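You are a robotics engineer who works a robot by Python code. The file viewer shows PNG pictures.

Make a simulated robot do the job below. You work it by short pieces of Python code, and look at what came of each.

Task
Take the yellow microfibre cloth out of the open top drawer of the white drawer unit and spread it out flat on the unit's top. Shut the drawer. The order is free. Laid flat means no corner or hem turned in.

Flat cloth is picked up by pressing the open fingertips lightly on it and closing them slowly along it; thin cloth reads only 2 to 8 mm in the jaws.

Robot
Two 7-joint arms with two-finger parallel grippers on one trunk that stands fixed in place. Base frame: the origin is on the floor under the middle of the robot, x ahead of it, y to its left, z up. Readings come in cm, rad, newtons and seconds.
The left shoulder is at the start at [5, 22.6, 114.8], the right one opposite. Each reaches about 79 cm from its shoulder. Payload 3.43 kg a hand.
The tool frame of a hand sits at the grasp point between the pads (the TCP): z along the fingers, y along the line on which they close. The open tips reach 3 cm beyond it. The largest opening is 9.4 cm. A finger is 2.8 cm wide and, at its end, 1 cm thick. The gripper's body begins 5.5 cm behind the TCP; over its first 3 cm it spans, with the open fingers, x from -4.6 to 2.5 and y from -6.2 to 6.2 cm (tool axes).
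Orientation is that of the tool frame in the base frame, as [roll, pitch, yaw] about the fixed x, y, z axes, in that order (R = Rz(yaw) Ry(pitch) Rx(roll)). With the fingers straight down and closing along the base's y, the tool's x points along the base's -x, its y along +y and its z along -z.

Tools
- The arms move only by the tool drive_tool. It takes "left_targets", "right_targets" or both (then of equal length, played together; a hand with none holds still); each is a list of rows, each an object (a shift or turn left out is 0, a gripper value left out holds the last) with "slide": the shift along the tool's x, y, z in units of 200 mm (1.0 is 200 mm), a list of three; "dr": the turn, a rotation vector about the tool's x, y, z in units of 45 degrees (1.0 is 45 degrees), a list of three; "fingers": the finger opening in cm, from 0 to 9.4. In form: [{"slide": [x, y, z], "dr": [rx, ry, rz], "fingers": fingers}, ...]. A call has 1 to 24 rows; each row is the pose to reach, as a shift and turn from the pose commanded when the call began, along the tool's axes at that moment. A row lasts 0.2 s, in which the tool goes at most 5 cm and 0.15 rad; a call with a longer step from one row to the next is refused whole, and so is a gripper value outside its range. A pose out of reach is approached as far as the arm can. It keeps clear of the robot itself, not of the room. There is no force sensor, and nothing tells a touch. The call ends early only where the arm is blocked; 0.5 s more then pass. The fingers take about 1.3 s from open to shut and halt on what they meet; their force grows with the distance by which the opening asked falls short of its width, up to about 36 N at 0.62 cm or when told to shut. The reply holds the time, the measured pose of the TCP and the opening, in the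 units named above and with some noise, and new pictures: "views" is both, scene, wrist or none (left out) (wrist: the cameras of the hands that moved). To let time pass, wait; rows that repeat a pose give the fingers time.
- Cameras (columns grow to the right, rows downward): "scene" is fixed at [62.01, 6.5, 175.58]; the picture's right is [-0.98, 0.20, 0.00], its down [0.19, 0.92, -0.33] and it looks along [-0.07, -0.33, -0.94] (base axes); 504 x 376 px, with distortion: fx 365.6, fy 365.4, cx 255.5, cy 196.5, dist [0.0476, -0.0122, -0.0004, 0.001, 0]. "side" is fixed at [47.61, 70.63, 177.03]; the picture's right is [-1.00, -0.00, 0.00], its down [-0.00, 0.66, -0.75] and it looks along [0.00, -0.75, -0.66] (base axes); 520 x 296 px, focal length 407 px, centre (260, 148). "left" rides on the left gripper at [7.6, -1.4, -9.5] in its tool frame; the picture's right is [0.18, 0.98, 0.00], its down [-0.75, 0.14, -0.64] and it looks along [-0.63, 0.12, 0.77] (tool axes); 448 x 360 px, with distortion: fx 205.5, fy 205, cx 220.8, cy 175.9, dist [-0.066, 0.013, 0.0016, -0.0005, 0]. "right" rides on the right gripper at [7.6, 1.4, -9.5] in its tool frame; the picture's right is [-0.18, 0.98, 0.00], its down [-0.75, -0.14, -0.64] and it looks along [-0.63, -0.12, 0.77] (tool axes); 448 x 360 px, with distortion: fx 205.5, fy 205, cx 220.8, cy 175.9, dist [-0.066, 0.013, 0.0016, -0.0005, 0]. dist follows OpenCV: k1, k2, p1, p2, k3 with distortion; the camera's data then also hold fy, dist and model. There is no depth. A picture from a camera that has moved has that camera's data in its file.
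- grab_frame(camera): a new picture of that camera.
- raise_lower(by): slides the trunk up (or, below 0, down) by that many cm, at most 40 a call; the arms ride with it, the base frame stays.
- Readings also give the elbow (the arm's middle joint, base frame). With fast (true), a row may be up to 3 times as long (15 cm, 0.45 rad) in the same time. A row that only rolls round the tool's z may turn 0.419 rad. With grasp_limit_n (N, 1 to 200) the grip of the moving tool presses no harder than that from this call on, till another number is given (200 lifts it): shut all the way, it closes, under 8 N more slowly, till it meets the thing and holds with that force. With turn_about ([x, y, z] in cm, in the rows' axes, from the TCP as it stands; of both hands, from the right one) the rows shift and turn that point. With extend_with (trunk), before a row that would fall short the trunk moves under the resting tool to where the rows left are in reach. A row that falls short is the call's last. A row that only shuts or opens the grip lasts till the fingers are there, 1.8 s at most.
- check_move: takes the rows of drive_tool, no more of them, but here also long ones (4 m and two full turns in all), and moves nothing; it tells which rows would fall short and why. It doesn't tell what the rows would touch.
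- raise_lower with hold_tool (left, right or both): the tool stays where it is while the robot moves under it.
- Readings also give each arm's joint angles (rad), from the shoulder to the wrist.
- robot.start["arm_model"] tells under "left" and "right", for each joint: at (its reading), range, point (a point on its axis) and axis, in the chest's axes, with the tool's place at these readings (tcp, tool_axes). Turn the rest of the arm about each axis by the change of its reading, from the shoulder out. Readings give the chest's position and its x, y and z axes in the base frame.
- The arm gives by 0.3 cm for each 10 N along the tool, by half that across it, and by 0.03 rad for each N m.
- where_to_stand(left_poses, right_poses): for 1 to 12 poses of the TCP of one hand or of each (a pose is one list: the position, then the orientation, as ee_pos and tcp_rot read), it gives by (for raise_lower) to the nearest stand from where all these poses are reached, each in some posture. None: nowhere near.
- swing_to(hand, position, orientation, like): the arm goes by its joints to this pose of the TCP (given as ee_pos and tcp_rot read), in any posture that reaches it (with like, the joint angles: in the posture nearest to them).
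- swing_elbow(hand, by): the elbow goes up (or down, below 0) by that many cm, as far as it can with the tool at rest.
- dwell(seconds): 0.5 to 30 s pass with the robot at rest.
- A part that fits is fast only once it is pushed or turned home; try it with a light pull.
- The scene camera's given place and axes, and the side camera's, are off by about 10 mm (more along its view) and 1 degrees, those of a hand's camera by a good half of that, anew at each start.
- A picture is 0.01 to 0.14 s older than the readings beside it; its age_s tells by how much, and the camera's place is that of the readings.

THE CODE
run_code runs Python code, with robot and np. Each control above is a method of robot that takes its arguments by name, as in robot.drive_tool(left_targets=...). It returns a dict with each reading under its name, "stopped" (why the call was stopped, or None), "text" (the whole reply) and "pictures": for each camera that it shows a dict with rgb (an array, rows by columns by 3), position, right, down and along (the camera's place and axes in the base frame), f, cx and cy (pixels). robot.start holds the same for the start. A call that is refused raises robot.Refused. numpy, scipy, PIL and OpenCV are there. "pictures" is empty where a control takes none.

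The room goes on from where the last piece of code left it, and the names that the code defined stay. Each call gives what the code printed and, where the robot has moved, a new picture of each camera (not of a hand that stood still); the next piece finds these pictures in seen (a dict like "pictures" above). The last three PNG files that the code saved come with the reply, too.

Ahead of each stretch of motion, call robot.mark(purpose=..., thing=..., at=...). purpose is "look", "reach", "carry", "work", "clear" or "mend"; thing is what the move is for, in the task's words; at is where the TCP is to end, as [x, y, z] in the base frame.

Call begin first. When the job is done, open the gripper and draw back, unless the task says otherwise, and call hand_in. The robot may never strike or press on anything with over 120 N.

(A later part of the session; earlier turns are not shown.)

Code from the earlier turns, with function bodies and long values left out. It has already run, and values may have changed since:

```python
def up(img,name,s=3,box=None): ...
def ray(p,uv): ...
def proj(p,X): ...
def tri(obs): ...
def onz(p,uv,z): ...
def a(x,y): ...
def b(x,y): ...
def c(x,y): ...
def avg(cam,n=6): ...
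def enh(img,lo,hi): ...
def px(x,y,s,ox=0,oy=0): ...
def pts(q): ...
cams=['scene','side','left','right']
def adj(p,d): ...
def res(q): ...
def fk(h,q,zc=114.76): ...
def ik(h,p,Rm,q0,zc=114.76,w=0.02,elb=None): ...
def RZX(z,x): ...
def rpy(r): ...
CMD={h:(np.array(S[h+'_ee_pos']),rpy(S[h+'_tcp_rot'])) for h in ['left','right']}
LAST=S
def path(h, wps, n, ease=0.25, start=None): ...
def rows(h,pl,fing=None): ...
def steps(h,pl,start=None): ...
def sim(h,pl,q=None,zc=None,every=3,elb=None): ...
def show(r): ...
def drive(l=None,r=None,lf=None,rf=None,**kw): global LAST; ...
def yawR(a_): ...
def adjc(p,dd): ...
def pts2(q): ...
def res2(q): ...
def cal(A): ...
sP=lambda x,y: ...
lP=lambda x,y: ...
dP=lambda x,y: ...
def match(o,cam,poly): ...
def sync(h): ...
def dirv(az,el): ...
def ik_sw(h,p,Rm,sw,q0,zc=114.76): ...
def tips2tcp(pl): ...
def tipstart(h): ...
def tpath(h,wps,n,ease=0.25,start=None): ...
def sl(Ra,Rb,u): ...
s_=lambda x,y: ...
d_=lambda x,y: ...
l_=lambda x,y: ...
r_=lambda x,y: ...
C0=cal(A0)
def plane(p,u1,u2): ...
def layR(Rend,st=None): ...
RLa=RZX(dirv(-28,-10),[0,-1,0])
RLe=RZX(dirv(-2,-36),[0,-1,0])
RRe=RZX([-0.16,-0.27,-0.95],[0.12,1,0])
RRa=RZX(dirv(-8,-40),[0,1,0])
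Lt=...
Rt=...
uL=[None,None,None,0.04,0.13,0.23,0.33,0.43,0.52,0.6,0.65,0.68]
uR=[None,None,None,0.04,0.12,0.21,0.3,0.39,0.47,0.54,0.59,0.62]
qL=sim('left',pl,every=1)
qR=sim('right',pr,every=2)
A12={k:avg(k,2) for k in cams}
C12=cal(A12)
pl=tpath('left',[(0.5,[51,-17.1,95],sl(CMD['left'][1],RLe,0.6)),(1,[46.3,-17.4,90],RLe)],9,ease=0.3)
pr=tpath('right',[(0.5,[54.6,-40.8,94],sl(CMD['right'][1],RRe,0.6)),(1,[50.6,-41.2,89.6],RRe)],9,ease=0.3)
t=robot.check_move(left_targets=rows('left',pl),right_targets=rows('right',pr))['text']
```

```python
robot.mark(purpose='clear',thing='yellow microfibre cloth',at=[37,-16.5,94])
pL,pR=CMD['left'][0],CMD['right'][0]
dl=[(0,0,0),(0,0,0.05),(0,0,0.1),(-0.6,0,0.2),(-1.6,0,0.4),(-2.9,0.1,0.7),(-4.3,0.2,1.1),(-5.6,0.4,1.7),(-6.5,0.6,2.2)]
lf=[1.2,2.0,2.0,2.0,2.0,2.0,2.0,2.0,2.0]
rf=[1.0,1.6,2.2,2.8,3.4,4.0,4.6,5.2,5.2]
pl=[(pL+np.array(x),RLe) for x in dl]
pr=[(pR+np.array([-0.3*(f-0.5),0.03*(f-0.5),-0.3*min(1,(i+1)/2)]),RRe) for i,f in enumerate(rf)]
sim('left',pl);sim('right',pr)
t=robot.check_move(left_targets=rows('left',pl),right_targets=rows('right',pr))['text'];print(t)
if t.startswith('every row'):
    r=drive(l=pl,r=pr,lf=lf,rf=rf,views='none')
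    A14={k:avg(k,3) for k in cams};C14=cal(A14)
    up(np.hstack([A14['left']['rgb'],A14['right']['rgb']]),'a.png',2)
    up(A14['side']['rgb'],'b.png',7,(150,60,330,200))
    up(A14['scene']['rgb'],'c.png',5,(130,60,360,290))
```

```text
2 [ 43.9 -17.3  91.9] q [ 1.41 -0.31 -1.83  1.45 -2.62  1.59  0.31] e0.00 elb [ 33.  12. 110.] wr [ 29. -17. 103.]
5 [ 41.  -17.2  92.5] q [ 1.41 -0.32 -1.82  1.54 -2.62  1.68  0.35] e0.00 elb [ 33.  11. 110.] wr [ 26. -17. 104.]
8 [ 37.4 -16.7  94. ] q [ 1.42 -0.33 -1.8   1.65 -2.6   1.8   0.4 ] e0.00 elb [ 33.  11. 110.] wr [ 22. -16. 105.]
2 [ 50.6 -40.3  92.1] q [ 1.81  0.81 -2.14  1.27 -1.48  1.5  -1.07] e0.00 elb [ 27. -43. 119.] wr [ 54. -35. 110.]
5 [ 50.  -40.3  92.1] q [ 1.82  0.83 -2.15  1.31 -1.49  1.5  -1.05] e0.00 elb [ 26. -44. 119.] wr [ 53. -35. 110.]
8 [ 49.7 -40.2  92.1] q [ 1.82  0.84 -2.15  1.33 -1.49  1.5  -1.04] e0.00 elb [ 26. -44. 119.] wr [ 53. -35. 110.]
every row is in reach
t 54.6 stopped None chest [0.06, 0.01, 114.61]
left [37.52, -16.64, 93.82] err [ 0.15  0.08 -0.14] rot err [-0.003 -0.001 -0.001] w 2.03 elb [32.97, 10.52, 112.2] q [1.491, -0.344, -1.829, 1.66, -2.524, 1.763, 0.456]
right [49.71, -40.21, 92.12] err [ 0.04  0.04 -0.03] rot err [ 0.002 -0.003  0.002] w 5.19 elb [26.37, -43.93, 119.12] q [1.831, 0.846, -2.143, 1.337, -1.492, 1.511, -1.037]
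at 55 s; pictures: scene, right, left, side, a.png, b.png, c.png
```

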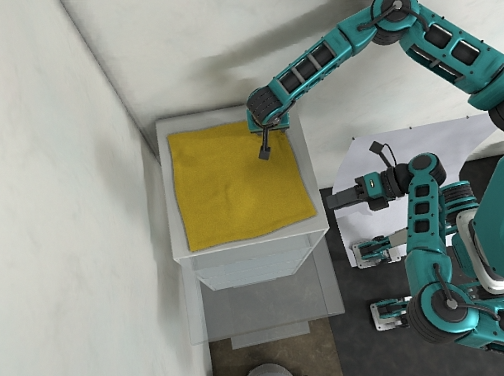

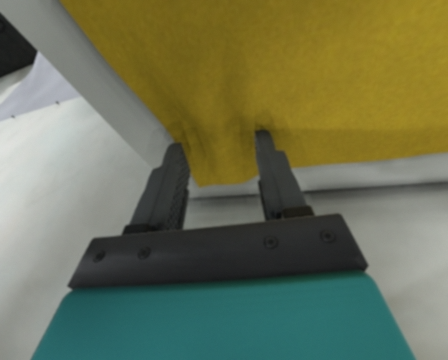

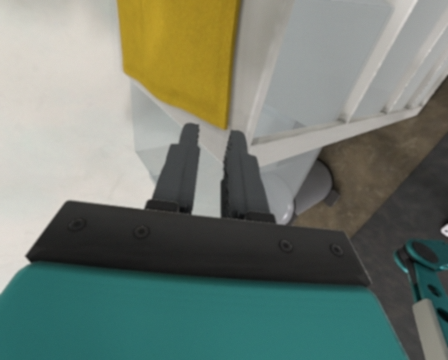

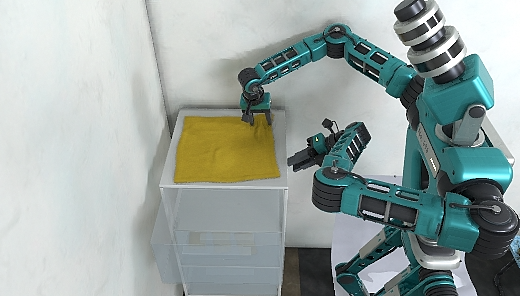

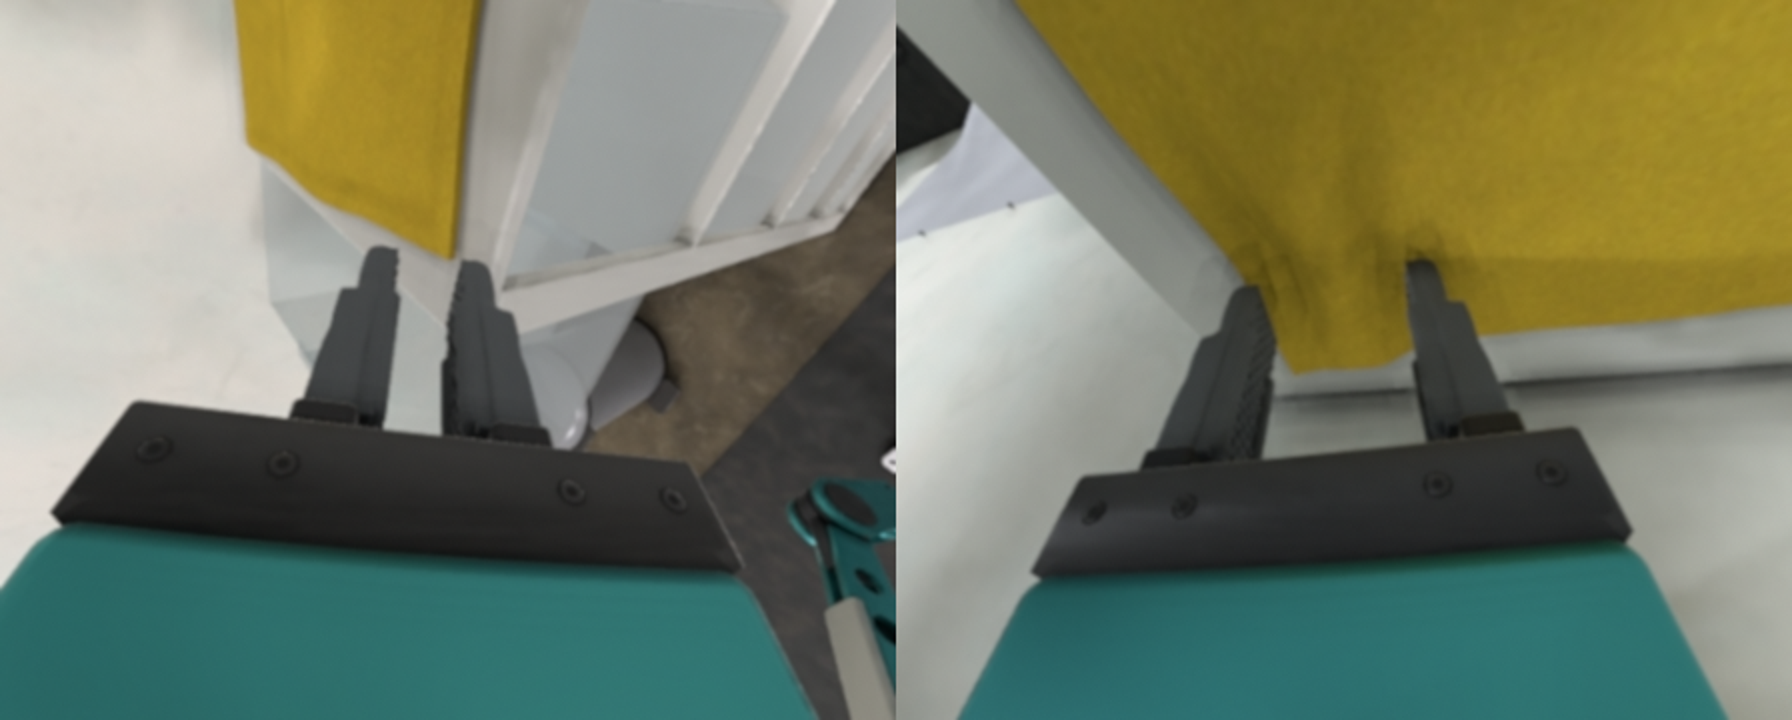

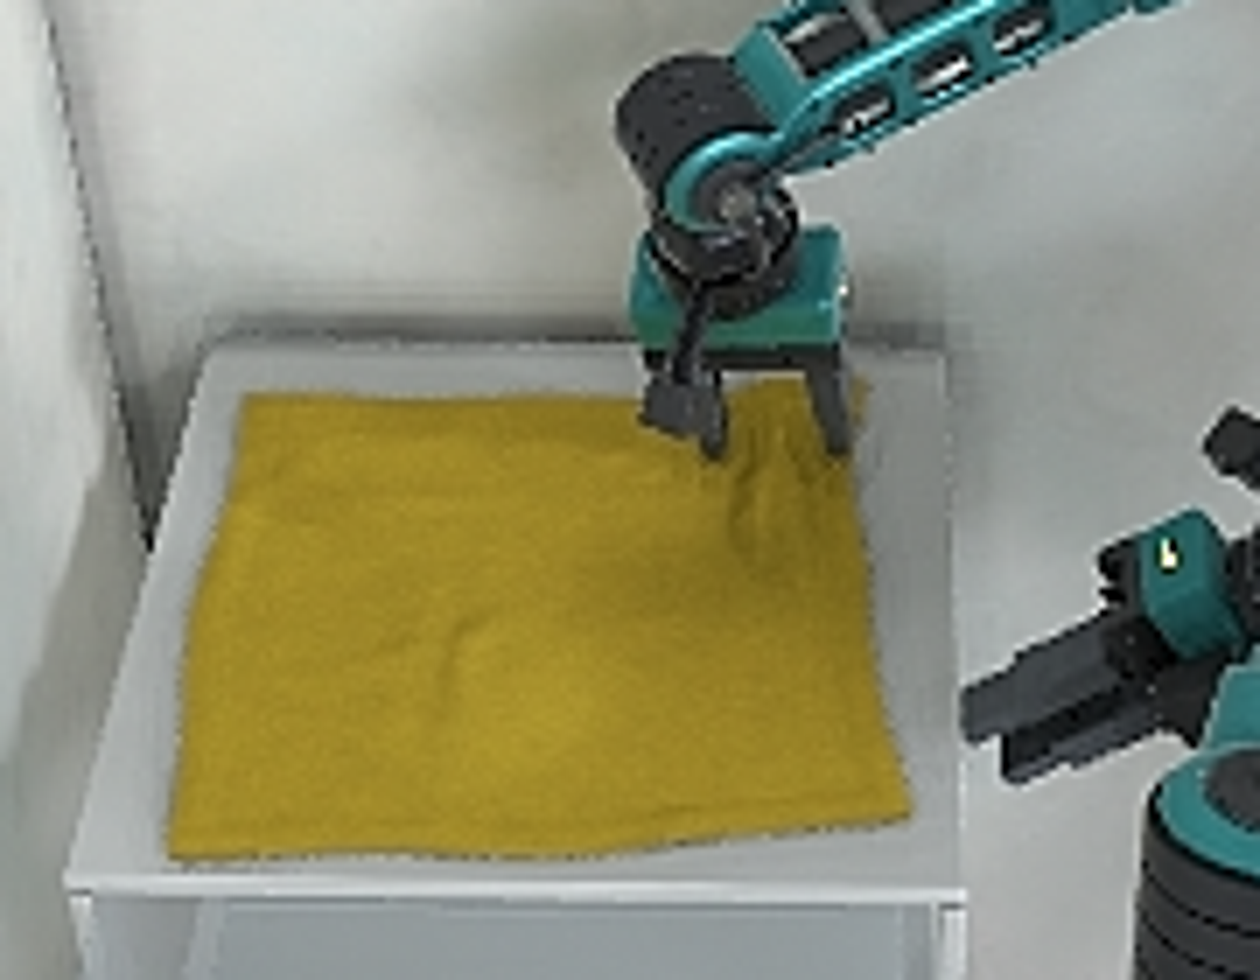

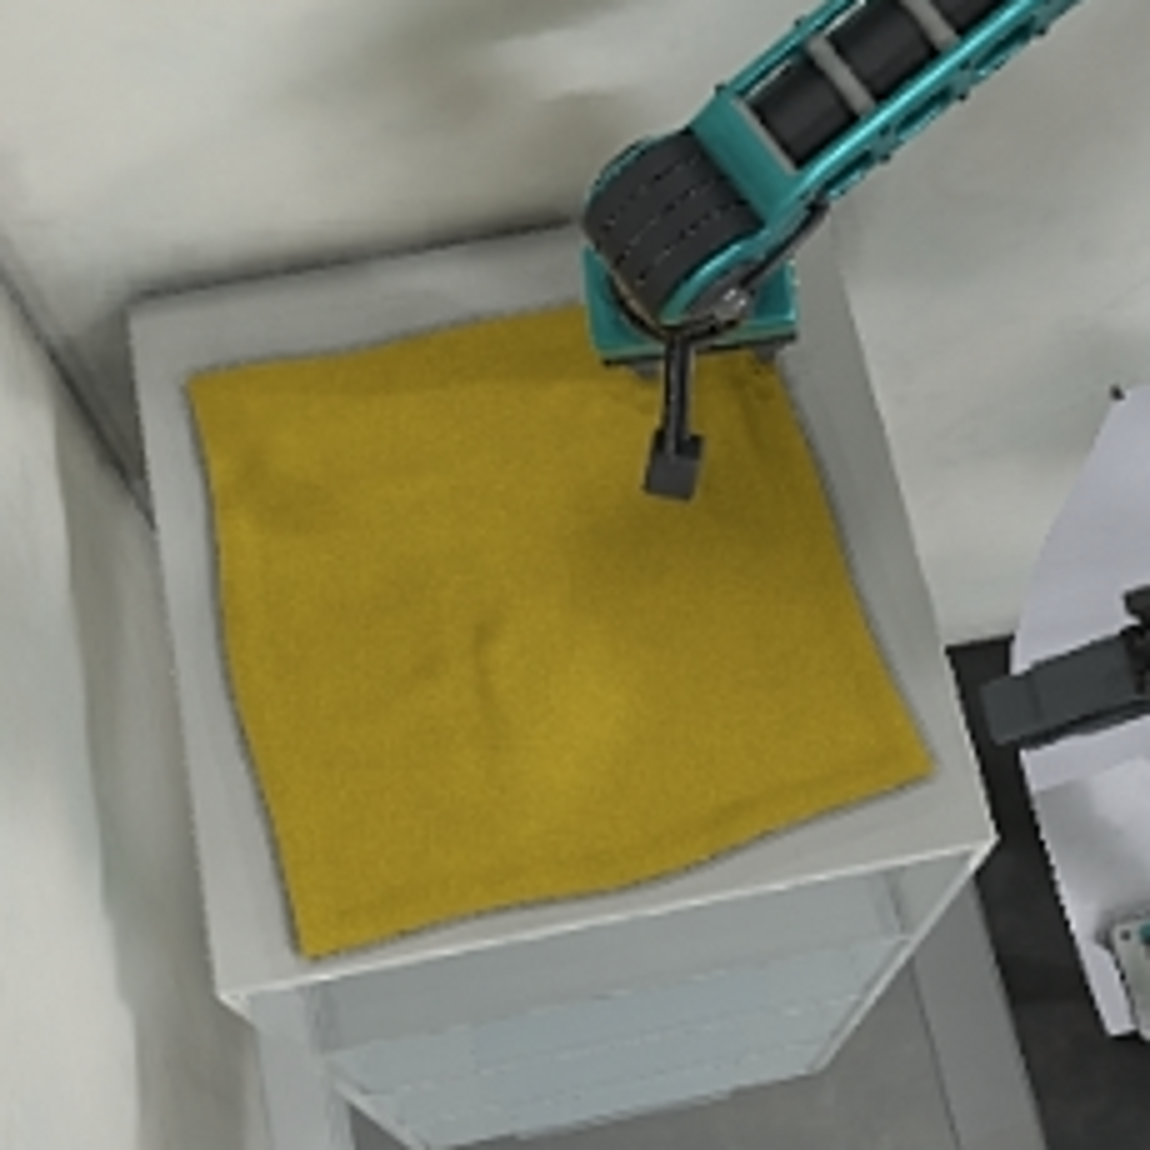

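```python
print('bin',tri([(C0['left'],(268,92)),(C0['right'],(353,58))]))
RP=RZX(dirv(-70,-27),dirv(-160,0))
Rmid=RZX(dirv(-35,-52),dirv(-125,0))
pl=tpath('left',[(0.3,[44,-1,96],sl(CMD['left'][1],Rmid,0.7)),(0.55,[51,13,92],sl(Rmid,RP,0.25)),(0.8,[56,15.5,81.5],sl(Rmid,RP,0.85)),(1,[57,11,77],RP)],20,ease=0.2)
RRc=RZX([0,0,-1],[0.1,1,0])
pr=tpath('right',[(0.3,[49.5,-38,97],sl(CMD['right'][1],RRc,0.15)),(1,[42,-18,109],RRc)],14,ease=0.3);pr+=[pr[-1]]*6
print(steps('left',pl),steps('right',pr))
qL=sim('left',pl,every=2);sim('right',pr[:14],every=2)
push=tpath('left',[(1,[57,-12,77],RP)],4,start=pl[-1]);sim('left',push,qL,every=1)
print(robot.check_move(left_targets=rows('left',pl+push),right_targets=rows('right',pr+[pr[-1]]*4))['text'])
def handpts(p,Rm):
    P=[(sx*1.4,sy*1.3,3) for sx in(-1,1) for sy in(-1,1)]+[(sx*1.4,sy*2.2,0.5) for sx in(-1,1) for sy in(-1,1)]+[(x,y,z) for x in(-4.6,2.5) for y in(-6.2,-3,0,3,6.2) for z in(-5.5,-8.5)]+[(9.8,-1.4,-9.5),(7.6,-3.6,-9.5),(7.6,-1.4,-7.3),(7.6,0.8,-9.5)]
    return p+np.array(P)@Rm.T
def dbox(P,lo,hi):return np.linalg.norm(np.maximum(0,np.maximum(np.array(lo)-P,P-np.array(hi))),axis=1).min()
print([(round(dbox(handpts(*x),[42.3,-12,66],[78,8,86.7]),1),round(dbox(handpts(*x),[51,8,83.5],[69.2,10.7,86.4]),1),round(dbox(handpts(*x),[40.7,-51,0],[79.5,-11.9,88.4]),1)) for x in pl])
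```

```text
bin (array([60.4, 36.2, 38.5]), [0.47, 0.47])
(np.float64(4.58), 0.104) (np.float64(3.4), 0.035)
1 [ 37.9 -13.7  95.4] q [ 1.54 -0.21 -1.8   1.82 -2.49  1.72  0.4 ] e0.00 elb [ 34.  14. 113.] wr [ 23. -12. 107.]
3 [39.3 -8.4 97.2] q [ 1.61  0.04 -1.76  2.03 -2.45  1.59  0.26] e0.00 elb [ 35.  22. 115.] wr [ 25.  -5. 110.]
5 [41.5 -1.9 98.1] q [ 1.66  0.36 -1.76  2.18 -2.37  1.35  0.  ] e0.00 elb [ 34.  32. 117.] wr [ 29.   3. 112.]
7 [44.4  5.5 97.6] q [ 1.68  0.71 -1.81  2.22 -2.32  1.02 -0.35] e0.00 elb [ 29.  41. 117.] wr [ 33.  12. 111.]
9 [48.1 12.8 95.3] q [ 1.7   0.95 -1.92  2.08 -2.09  0.65 -0.86] e0.00 elb [ 24.  46. 116.] wr [ 38.  22. 109.]
11 [51.2 15.8 91.7] q [ 1.6   0.99 -1.95  1.86 -1.65  0.39 -1.54] e0.00 elb [ 23.  47. 114.] wr [ 42.  27. 104.]
13 [53.9 17.4 85.8] q [ 1.1   0.94 -1.49  1.54 -1.02  0.48 -2.54] e0.00 elb [ 23.  46. 106.] wr [46. 31. 97.]
15 [55.3 17.5 81.6] q [ 0.9   0.8  -1.27  1.26 -0.81  0.67 -3.  ] e0.00 elb [ 23.  43. 101.] wr [49. 33. 91.]
17 [55.9 15.4 79.3] q [ 0.71  0.63 -0.93  1.12 -1.08  0.83 -3.  ] e0.00 elb [23. 39. 96.] wr [50. 31. 88.]
19 [56.1 13.5 78.4] q [ 0.63  0.49 -0.7   1.07 -1.29  0.94 -3.  ] e0.00 elb [22. 36. 93.] wr [50. 29. 87.]
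1 [ 49.8 -39.7  94.5] q [ 1.87  0.85 -2.13  1.34 -1.47  1.55 -1.04] e0.00 elb [ 26. -44. 120.] wr [ 53. -35. 113.]
3 [ 49.9 -38.2  98.3] q [ 1.94  0.84 -2.1   1.36 -1.44  1.62 -1.03] e0.00 elb [ 25. -44. 121.] wr [ 53. -34. 117.]
5 [ 49.6 -35.6 102.2] q [ 2.01  0.84 -2.05  1.41 -1.38  1.67 -0.98] e0.00 elb [ 25. -44. 123.] wr [ 52. -32. 121.]
7 [ 48.3 -31.6 105.8] q [ 2.08  0.84 -2.    1.51 -1.31  1.7  -0.88] e0.00 elb [ 24. -44. 124.] wr [ 50. -29. 125.]
9 [ 46.  -26.3 108.9] q [ 2.14  0.82 -1.94  1.63 -1.22  1.7  -0.73] e0.00 elb [ 24. -43. 126.] wr [ 47. -25. 128.]
11 [ 43.6 -21.3 111. ] q [ 2.18  0.78 -1.88  1.73 -1.14  1.67 -0.57] e0.00 elb [ 24. -43. 127.] wr [ 44. -21. 130.]
13 [ 42. -18. 112.] q [ 2.2   0.74 -1.85  1.78 -1.09  1.64 -0.48] e0.00 elb [ 25. -42. 128.] wr [ 42. -18. 131.]
0 [56.1  9.  78.4] q [ 0.64  0.43 -0.75  1.1  -1.35  0.87 -2.93] e0.00 elb [23. 34. 93.] wr [50. 25. 87.]
1 [56.1  2.  78.4] q [ 0.67  0.31 -0.82  1.09 -1.45  0.77 -2.82] e0.00 elb [24. 31. 92.] wr [50. 18. 87.]
2 [56.1 -5.  78.4] q [ 0.71  0.17 -0.89  1.01 -1.53  0.68 -2.74] e0.00 elb [26. 26. 93.] wr [50. 11. 87.]
3 [56.1 -9.5 78.4] q [ 0.75  0.06 -0.92  0.91 -1.56  0.63 -2.72] e0.00 elb [27. 23. 93.] wr [50.  6. 87.]
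every row is in reach
[(np.float64(6.3), np.float64(25.6), np.float64(3.7)), (np.float64(6.5), np.float64(24.2), np.float64(4.3)), (np.float64(7.1), np.float64(22.3), np.float64(5.1)), (np.float64(7.6), np.float64(19.9), np.float64(6.1)), (np.float64(8.1), np.float64(17.4), np.float64(8.1)), (np.float64(8.3), np.float64(14.8), np.float64(10.6)), (np.float64(8.3), np.float64(12.3), np.float64(13.4)), (np.float64(7.8), np.float64(9.7), np.float64(16.6)), (np.float64(6.8), np.float64(7.7), np.float64(19.8)), (np.float64(6.3), np.float64(6.4), np.float64(22.4)), (np.float64(6.4), np.float64(5.2), np.float64(23.8)), (np.float64(6.0), np.float64(3.9), np.float64(24.5)), (np.float64(5.5), np.float64(3.1), np.float64(25.2)), (np.float64(5.9), np.float64(3.2), np.float64(25.8)), (np.float64(6.3), np.float64(3.6), np.float64(26.2)), (np.float64(6.0), np.float64(4.0), np.float64(25.9)), (np.float64(5.0), np.float64(4.2), np.float64(24.9)), (np.float64(3.8), np.float64(3.7), np.float64(23.7)), (np.float64(2.8), np.float64(3.5), np.float64(22.7)), (np.float64(2.0), np.float64(3.5), np.float64(21.9))]
at 55 s; pictures: scene, side
```

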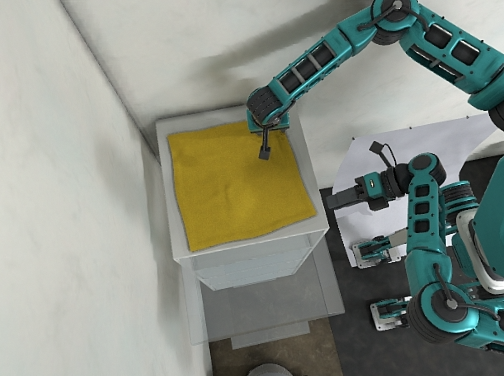

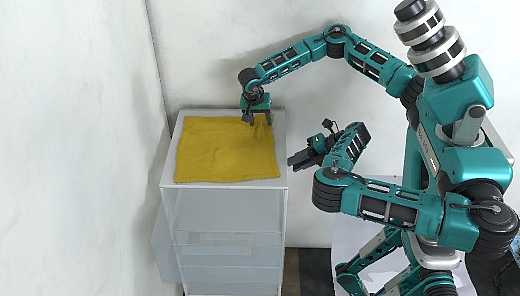

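```python
RP=RZX(dirv(-72,-27),[0,0,1])
Rmid=RZX(dirv(-35,-52),dirv(-125,0)+0.8*np.array([0.5,-0.35,0.6]))
pl=tpath('left',[(0.3,[44,-1,96],sl(CMD['left'][1],Rmid,0.65)),(0.55,[51,13,92],sl(Rmid,RP,0.2)),(0.8,[56,15.5,81],sl(Rmid,RP,0.85)),(1,[57,11,76],RP)],20,ease=0.2)
print(steps('left',pl))
qL=sim('left',pl,every=2)
push=tpath('left',[(1,[57,-12,76],RP)],4,start=pl[-1]);sim('left',push,qL,every=1)
t=robot.check_move(left_targets=rows('left',pl+push),right_targets=rows('right',pr+[pr[-1]]*4))['text'];print(t)
cl=np.array([(dbox(handpts(*x),[42.3,-12,66],[78,8,86.7]),dbox(handpts(*x),[51,8,83.5],[69.2,10.7,86.4]),dbox(handpts(*x),[40.7,-51,0],[79.5,-11.9,88.4])) for x in pl]);print(cl.round(1).T)
P=handpts(*pl[-1]);print(P[np.argsort(P[:,1])[:12]].round(1))
```

```text
(np.float64(4.6), 0.127)
1 [ 37.9 -13.7  95.5] q [ 1.52 -0.21 -1.78  1.81 -2.5   1.75  0.45] e0.00 elb [ 34.  14. 113.] wr [ 23. -12. 107.]
3 [39.3 -8.5 97.2] q [ 1.55  0.03 -1.71  2.01 -2.45  1.66  0.41] e0.00 elb [ 35.  22. 114.] wr [ 26.  -6. 110.]
5 [41.5 -2.1 98.2] q [ 1.55  0.35 -1.65  2.16 -2.38  1.47  0.29] e0.00 elb [ 34.  31. 114.] wr [ 29.   2. 112.]
7 [44.4  5.4 97.7] q [ 1.52  0.7  -1.61  2.19 -2.27  1.18  0.08] e0.00 elb [ 30.  41. 113.] wr [ 34.  11. 112.]
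9 [48.3 12.8 95.4] q [ 1.47  0.95 -1.61  2.05 -2.01  0.85 -0.29] e0.00 elb [ 24.  46. 113.] wr [ 39.  21. 110.]
11 [51.4 15.8 91.8] q [ 1.33  0.99 -1.57  1.81 -1.62  0.65 -0.7 ] e0.00 elb [ 23.  47. 110.] wr [ 44.  27. 105.]
13 [54.1 17.4 85.6] q [ 1.04  0.89 -1.35  1.47 -1.12  0.65 -1.25] e0.00 elb [ 23.  45. 105.] wr [48. 31. 97.]
15 [55.5 17.6 81. ] q [ 0.88  0.75 -1.19  1.18 -0.88  0.79 -1.53] e0.00 elb [ 23.  42. 100.] wr [50. 33. 91.]
17 [56.1 15.4 78.5] q [ 0.84  0.64 -1.16  1.04 -0.84  0.82 -1.61] e0.00 elb [24. 39. 98.] wr [51. 31. 88.]
19 [56.2 13.5 77.4] q [ 0.82  0.58 -1.15  0.98 -0.82  0.82 -1.64] e0.00 elb [25. 38. 97.] wr [51. 30. 86.]
0 [56.2  9.  77.4] q [ 0.84  0.52 -1.2   1.01 -0.86  0.73 -1.57] e0.00 elb [26. 36. 97.] wr [51. 25. 86.]
1 [56.2  2.  77.4] q [ 0.87  0.39 -1.27  1.01 -0.91  0.61 -1.48] e0.00 elb [27. 32. 97.] wr [51. 18. 86.]
2 [56.2 -5.  77.4] q [ 0.9   0.23 -1.32  0.92 -0.95  0.53 -1.41] e0.00 elb [29. 28. 96.] wr [51. 11. 86.]
3 [56.2 -9.5 77.4] q [ 0.92  0.11 -1.34  0.82 -0.96  0.5  -1.4 ] e0.00 elb [29. 24. 97.] wr [51.  7. 86.]
every row is in reach
[[ 6.3  6.5  7.   7.6  7.9  8.1  8.1  7.5  6.6  6.8  6.4  5.7  5.5  6.
   6.3  6.   5.   3.8  2.8  2. ]
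 [25.6 24.2 22.4 20.1 17.6 15.2 12.7 10.   7.9  6.3  5.4  4.1  2.9  3.3
   3.8  4.4  4.9  5.   5.1  5.1]
 [ 3.6  4.3  5.2  6.2  8.1 10.4 13.1 16.3 19.7 22.4 23.9 24.6 25.3 25.9
  26.2 25.9 24.9 23.7 22.7 21.9]]
[[56.  10.  77.2]
 [58.4 10.8 77.2]
 [55.6 11.2 74.8]
 [54.4 11.8 78.4]
 [58.  12.  74.8]
 [54.  13.  75.9]
 [58.6 13.2 78.4]
 [58.2 14.4 75.9]
 [49.1 15.2 82.1]
 [52.2 16.2 82.1]
 [56.6 16.9 87.4]
 [55.  17.1 82.1]]
at 55 s; pictures: scene, side
```

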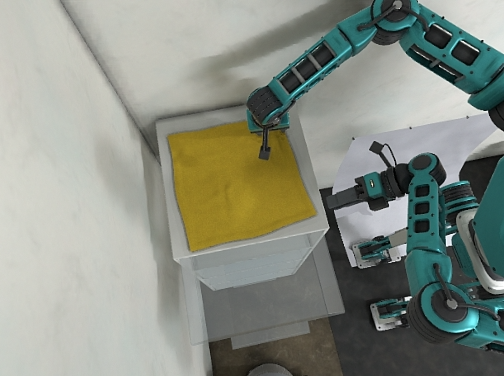

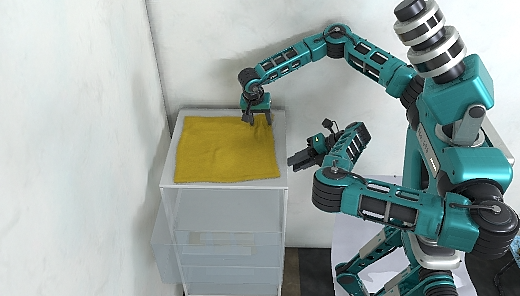

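```python
robot.mark(purpose='reach',thing='top drawer',at=pl[-1][0].tolist())
r=drive(l=pl,r=pr,lf=[2,2,2]+[0]*17,rf=[5.2]*3+[9.4]*17,views='none')
ok=r['stopped'] is None and np.linalg.norm(np.array(r['left_ee_pos'])-CMD['left'][0])<0.6
if ok:
    push=tpath('left',[(1,[57,-8.8,76],RP)],14,ease=0.35);print(steps('left',push))
    robot.mark(purpose='work',thing='top drawer',at=[56.2,-8.6,77.4])
    r=drive(l=push,views='none')
A15={k:avg(k,3) for k in cams};C15=cal(A15)
up(A15['left']['rgb'],'a.png',3)
up(A15['side']['rgb'],'b.png',6,(140,90,340,296))
up(A15['scene']['rgb'],'c.png',5,(130,80,370,330))
```

```text
t 59.0 stopped None chest [-0.01, -0.0, 114.78]
left [56.17, 13.56, 77.33] err [-0.    0.02 -0.03] rot err [0.006 0.001 0.002] w 0.0 elb [25.7, 38.01, 98.31] q [0.878, 0.593, -1.281, 0.977, -0.689, 0.782, -1.691]
right [42.04, -17.76, 112.03] err [0.04 0.24 0.03] rot err [0.001 0.003 0.002] w 9.38 elb [24.74, -41.67, 128.14] q [2.194, 0.737, -1.838, 1.784, -1.094, 1.639, -0.471]
(np.float64(1.87), 0.0)
t 62.1 stopped None chest [0.01, 0.01, 114.77]
left [56.16, -6.26, 77.33] err [-0.01 -0.   -0.03] rot err [0.004 0.002 0.002] w 0.0 elb [29.66, 26.71, 97.37] q [0.948, 0.202, -1.422, 0.892, -0.833, 0.485, -1.452]
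right [42.06, -17.75, 112.01] err [0.06 0.25 0.01] rot err [-0.001  0.004  0.002] w 9.38 elb [24.48, -41.53, 128.14] q [2.194, 0.737, -1.838, 1.784, -1.094, 1.639, -0.471]
at 62 s; pictures: scene, right, left, side, a.png, b.png, c.png
```

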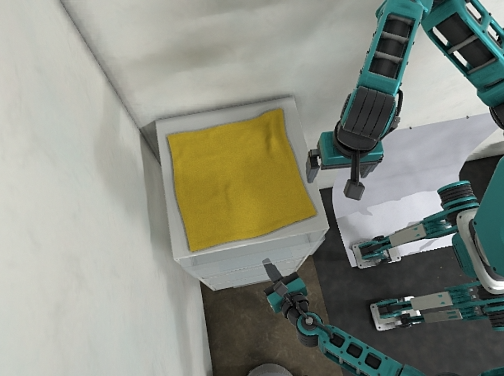

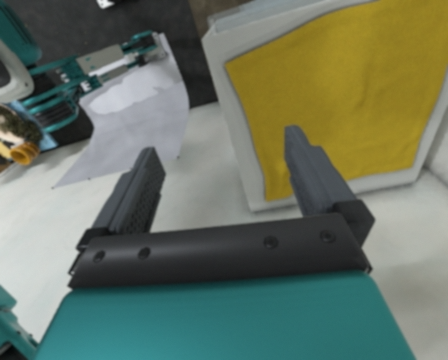

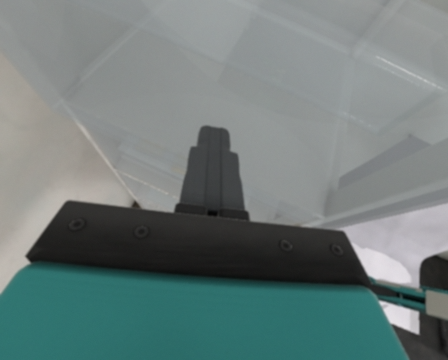

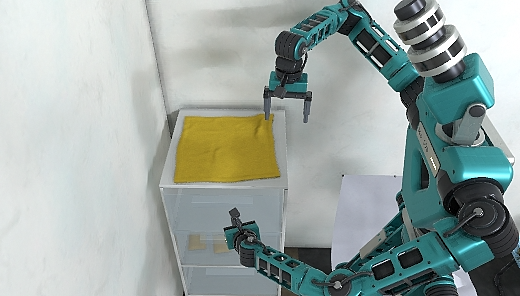

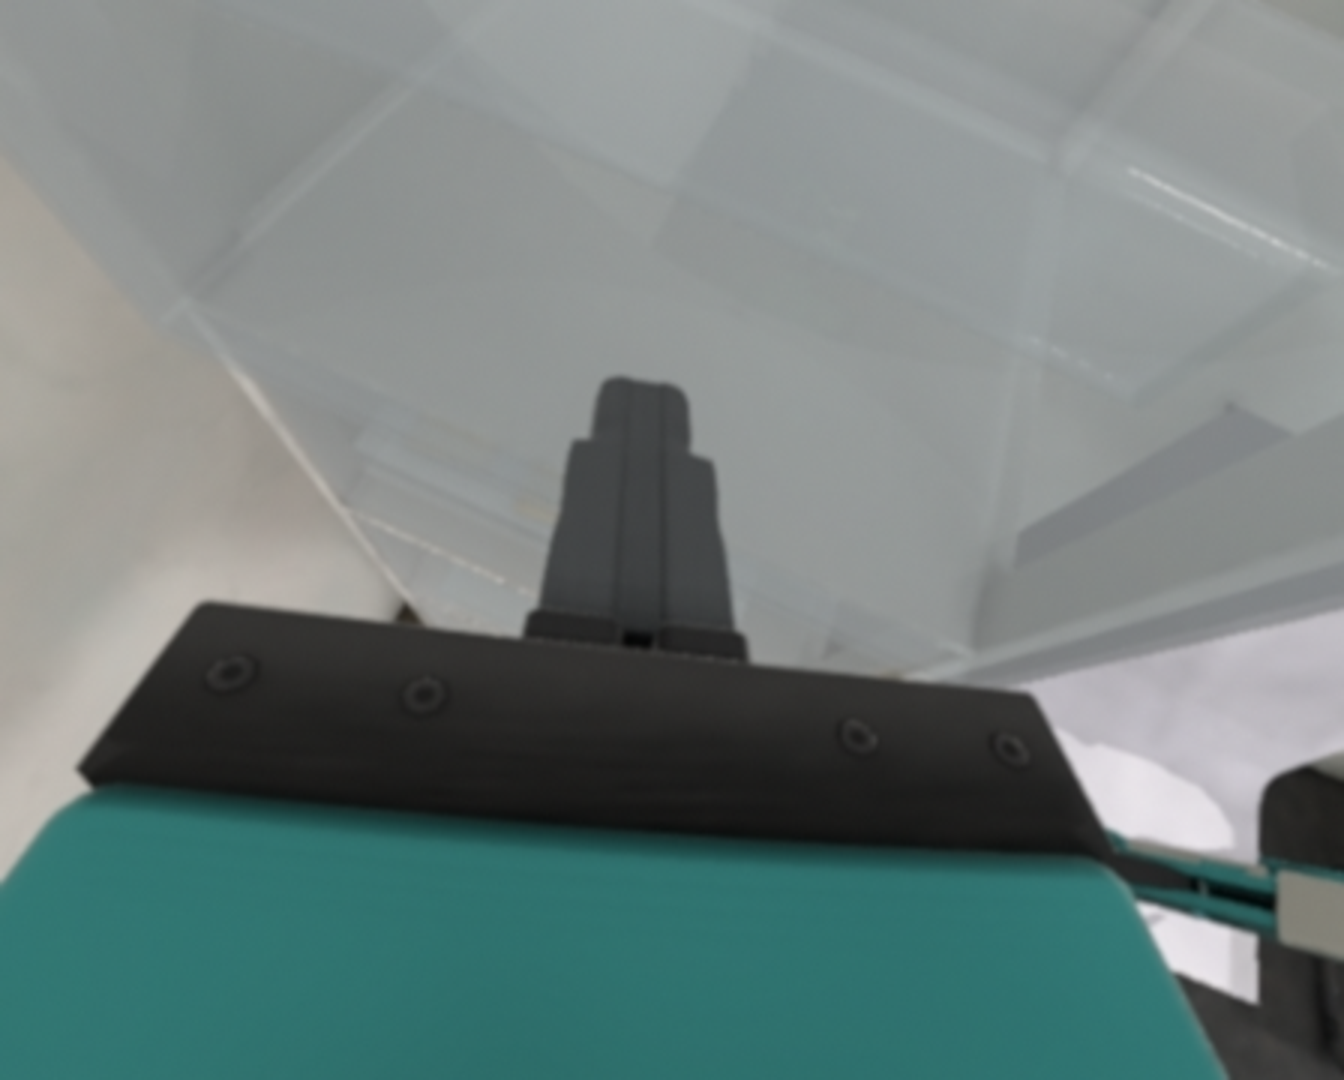

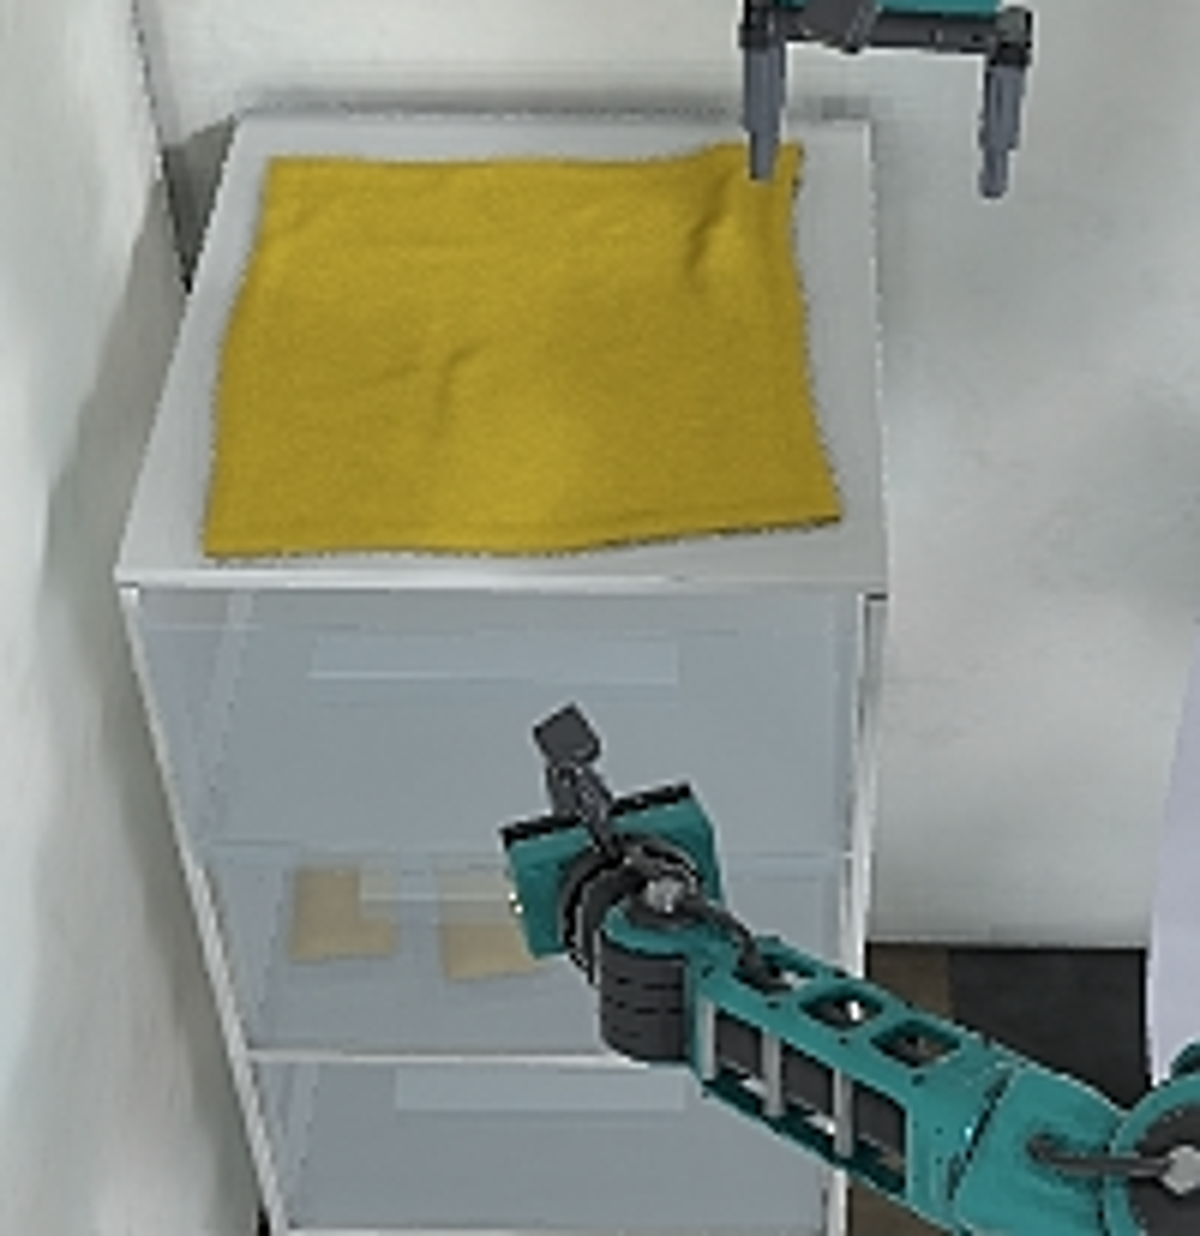

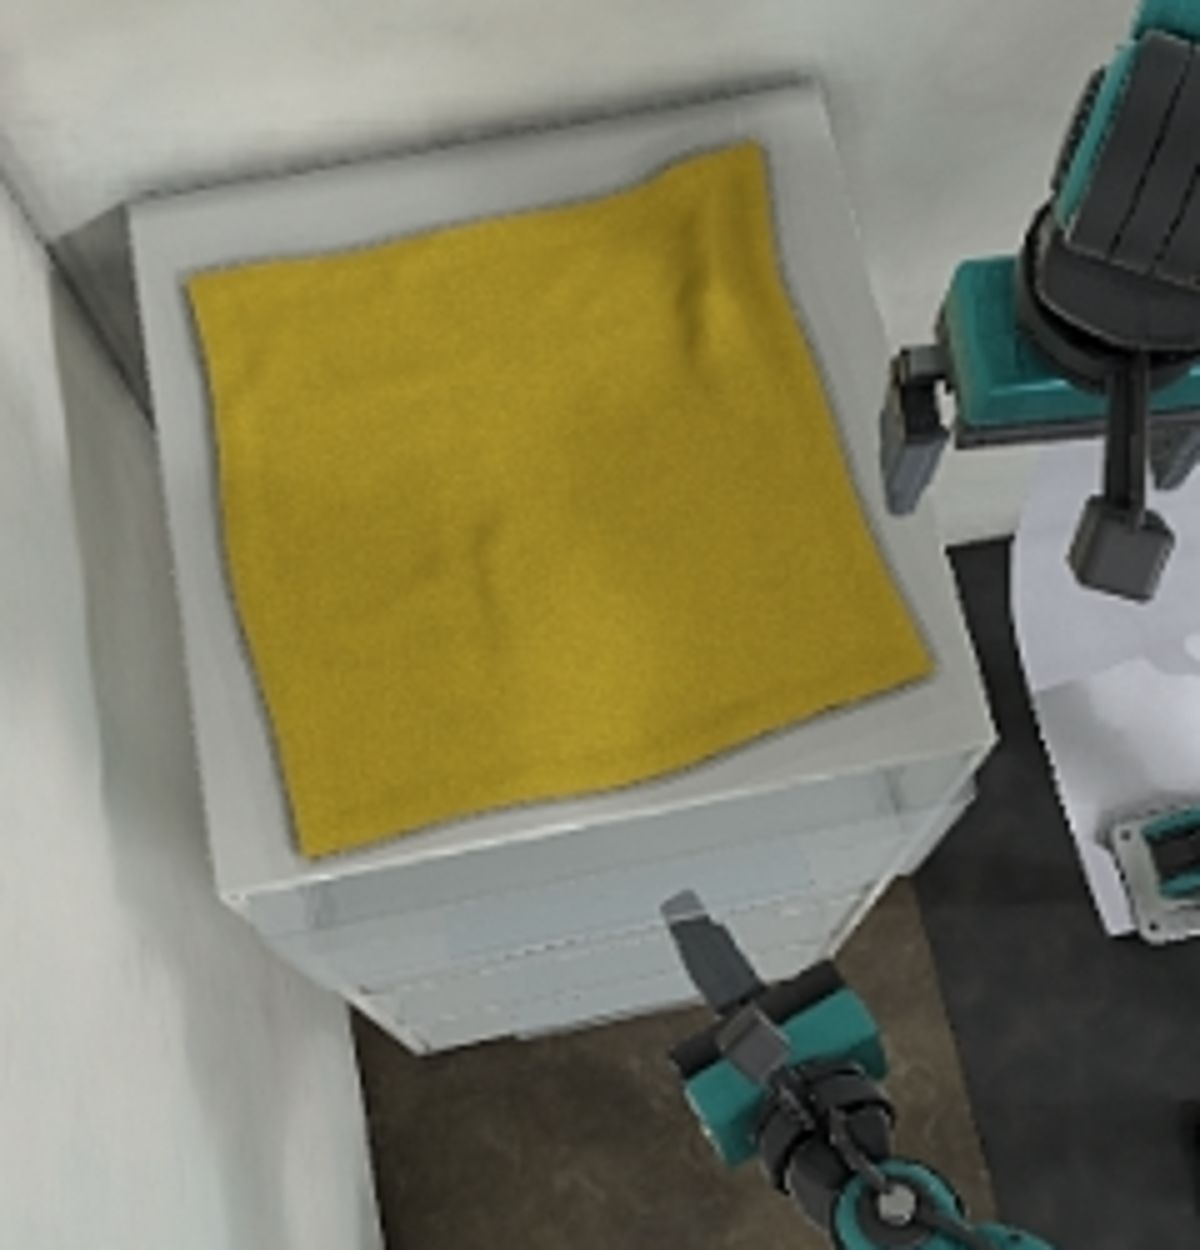

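```python
A15={k:avg(k,5) for k in cams};C15=cal(A15)
dd_=lambda x,y:px(x,y,6,140,90)
print('front top edge',onz(C15['side'],dd_(200,627),86.58),onz(C15['side'],dd_(800,633),86.58))
print('handle front edge',onz(C15['side'],dd_(308,676),86.28),onz(C15['side'],dd_(678,682),86.28))
print('near top corner (scene)',onz(C15['scene'],px(976,794,5,130,80),86.58))
print('frame front',onz(C15['side'],dd_(500,573),87.7))
P=handpts(np.array(LAST['left_ee_pos']),rpy(LAST['left_tcp_rot']));print('leading tip y',P[:,1].min().round(2))
up(enh(A15['side']['rgb'],110,210),'a.png',8,(150,175,300,296))
up(enh(A15['right']['rgb'],60,200),'b.png',7,(180,0,340,90))
up(enh(A15['scene']['rgb'],90,200),'c.png',7,(165,215,340,300))
```

```text
front top edge [75.  -9.4 86.6] [45.1 -9.6 86.6]
handle front edge [69.2 -6.6 86.3] [51.1 -6.6 86.3]
near top corner (scene) [42.2 -9.8 86.6]
frame front [ 60.2 -12.3  87.7]
leading tip y -9.81
at 62 s; pictures: a.png, b.png, c.png
```

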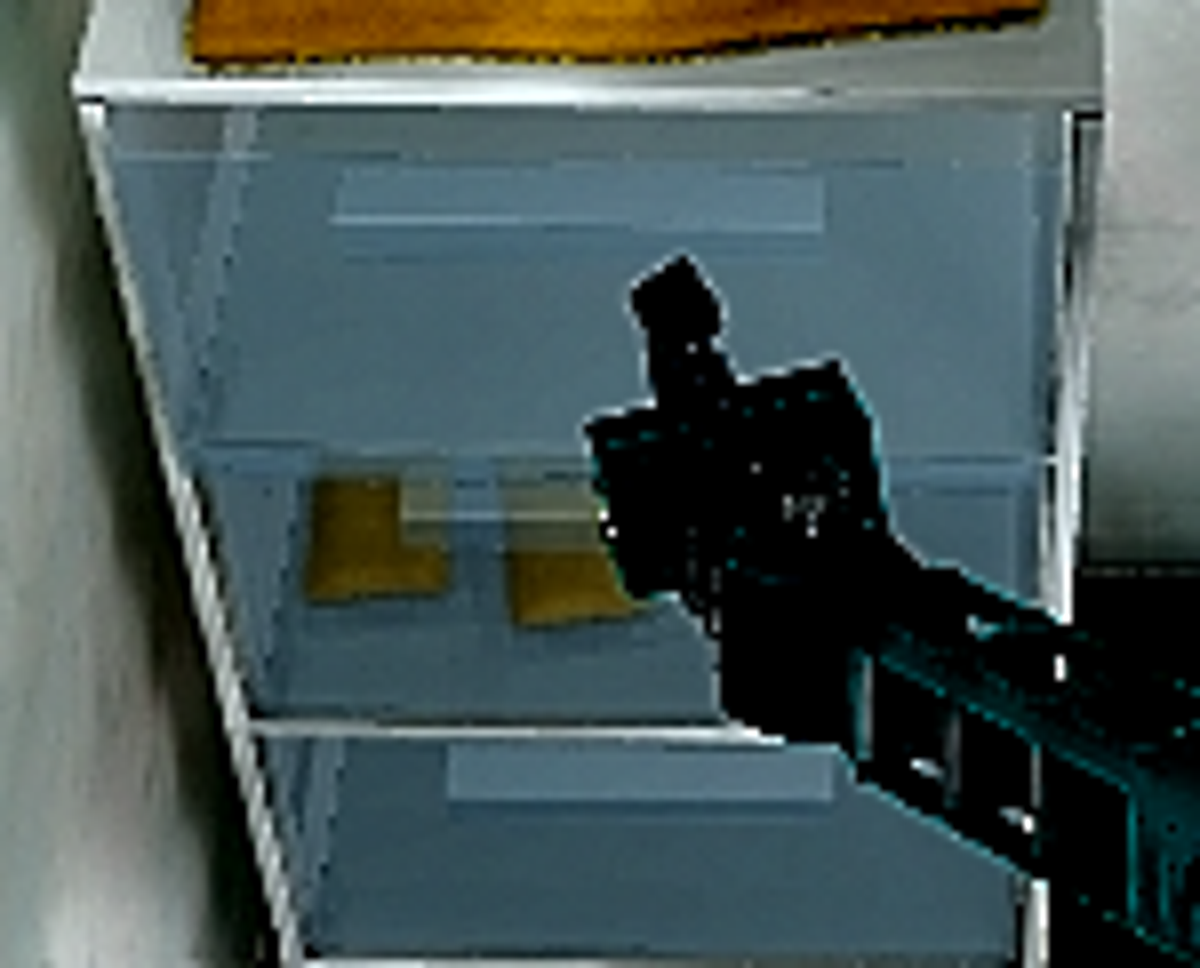

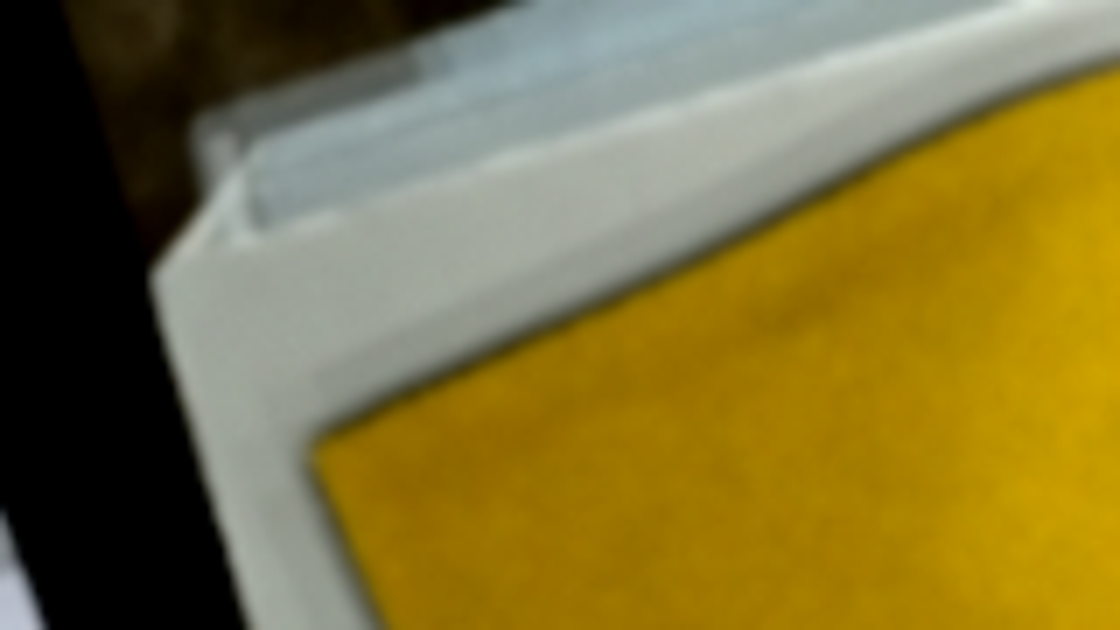

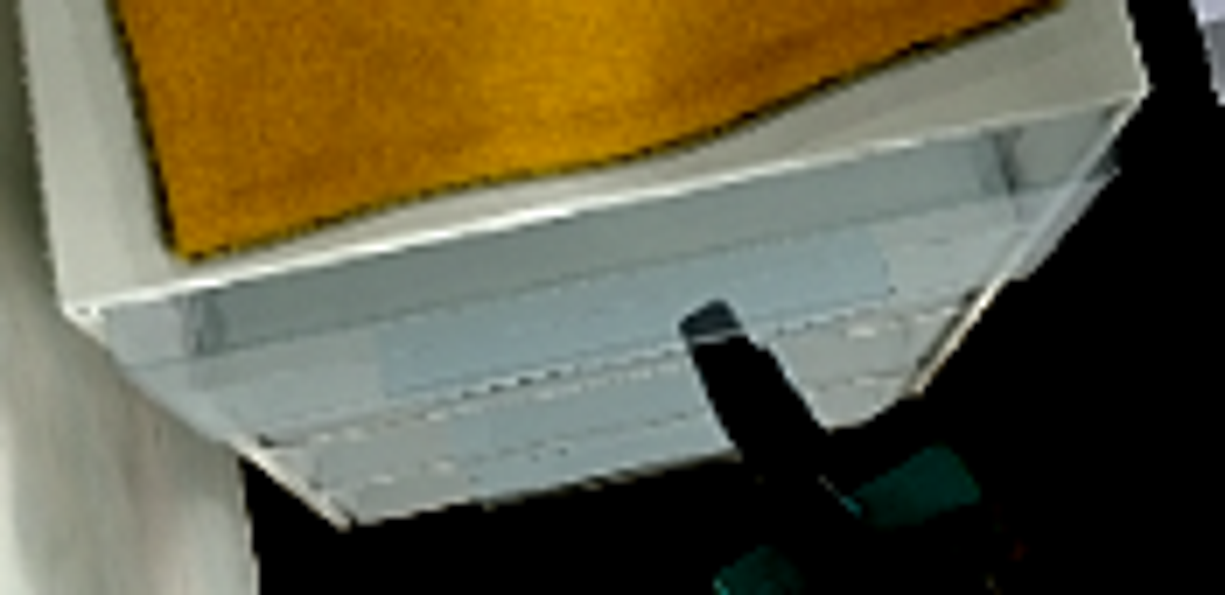

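```python
robot.mark(purpose='work',thing='top drawer',at=[56.2,-9.0,77.4])
push=tpath('left',[(1,[57,-11.5,76],RP)],6,ease=0.3)
r=drive(l=push,views='none')
A16={k:avg(k,5) for k in cams};C16=cal(A16)
up(enh(A16['side']['rgb'],110,210),'a.png',8,(150,175,300,296))
up(enh(A16['right']['rgb'],60,200),'b.png',7,(180,0,340,90))
up(enh(A16['scene']['rgb'],90,200),'c.png',7,(165,215,340,300))
```

```text
t 63.5 stopped None chest [-0.09, 0.13, 114.74]
left [56.19, -8.64, 77.3] err [ 0.02  0.32 -0.06] rot err [0.002 0.001 0.001] w 0.0 elb [29.81, 24.48, 97.53] q [0.949, 0.129, -1.422, 0.826, -0.84, 0.476, -1.452]
right [41.88, -17.75, 112.26] err [-0.12  0.25  0.26] rot err [-0.001  0.004  0.002] w 9.38 elb [24.48, -41.53, 128.14] q [2.194, 0.737, -1.838, 1.785, -1.094, 1.639, -0.471]
at 63 s; pictures: scene, left, side, a.png, b.png, c.png
```

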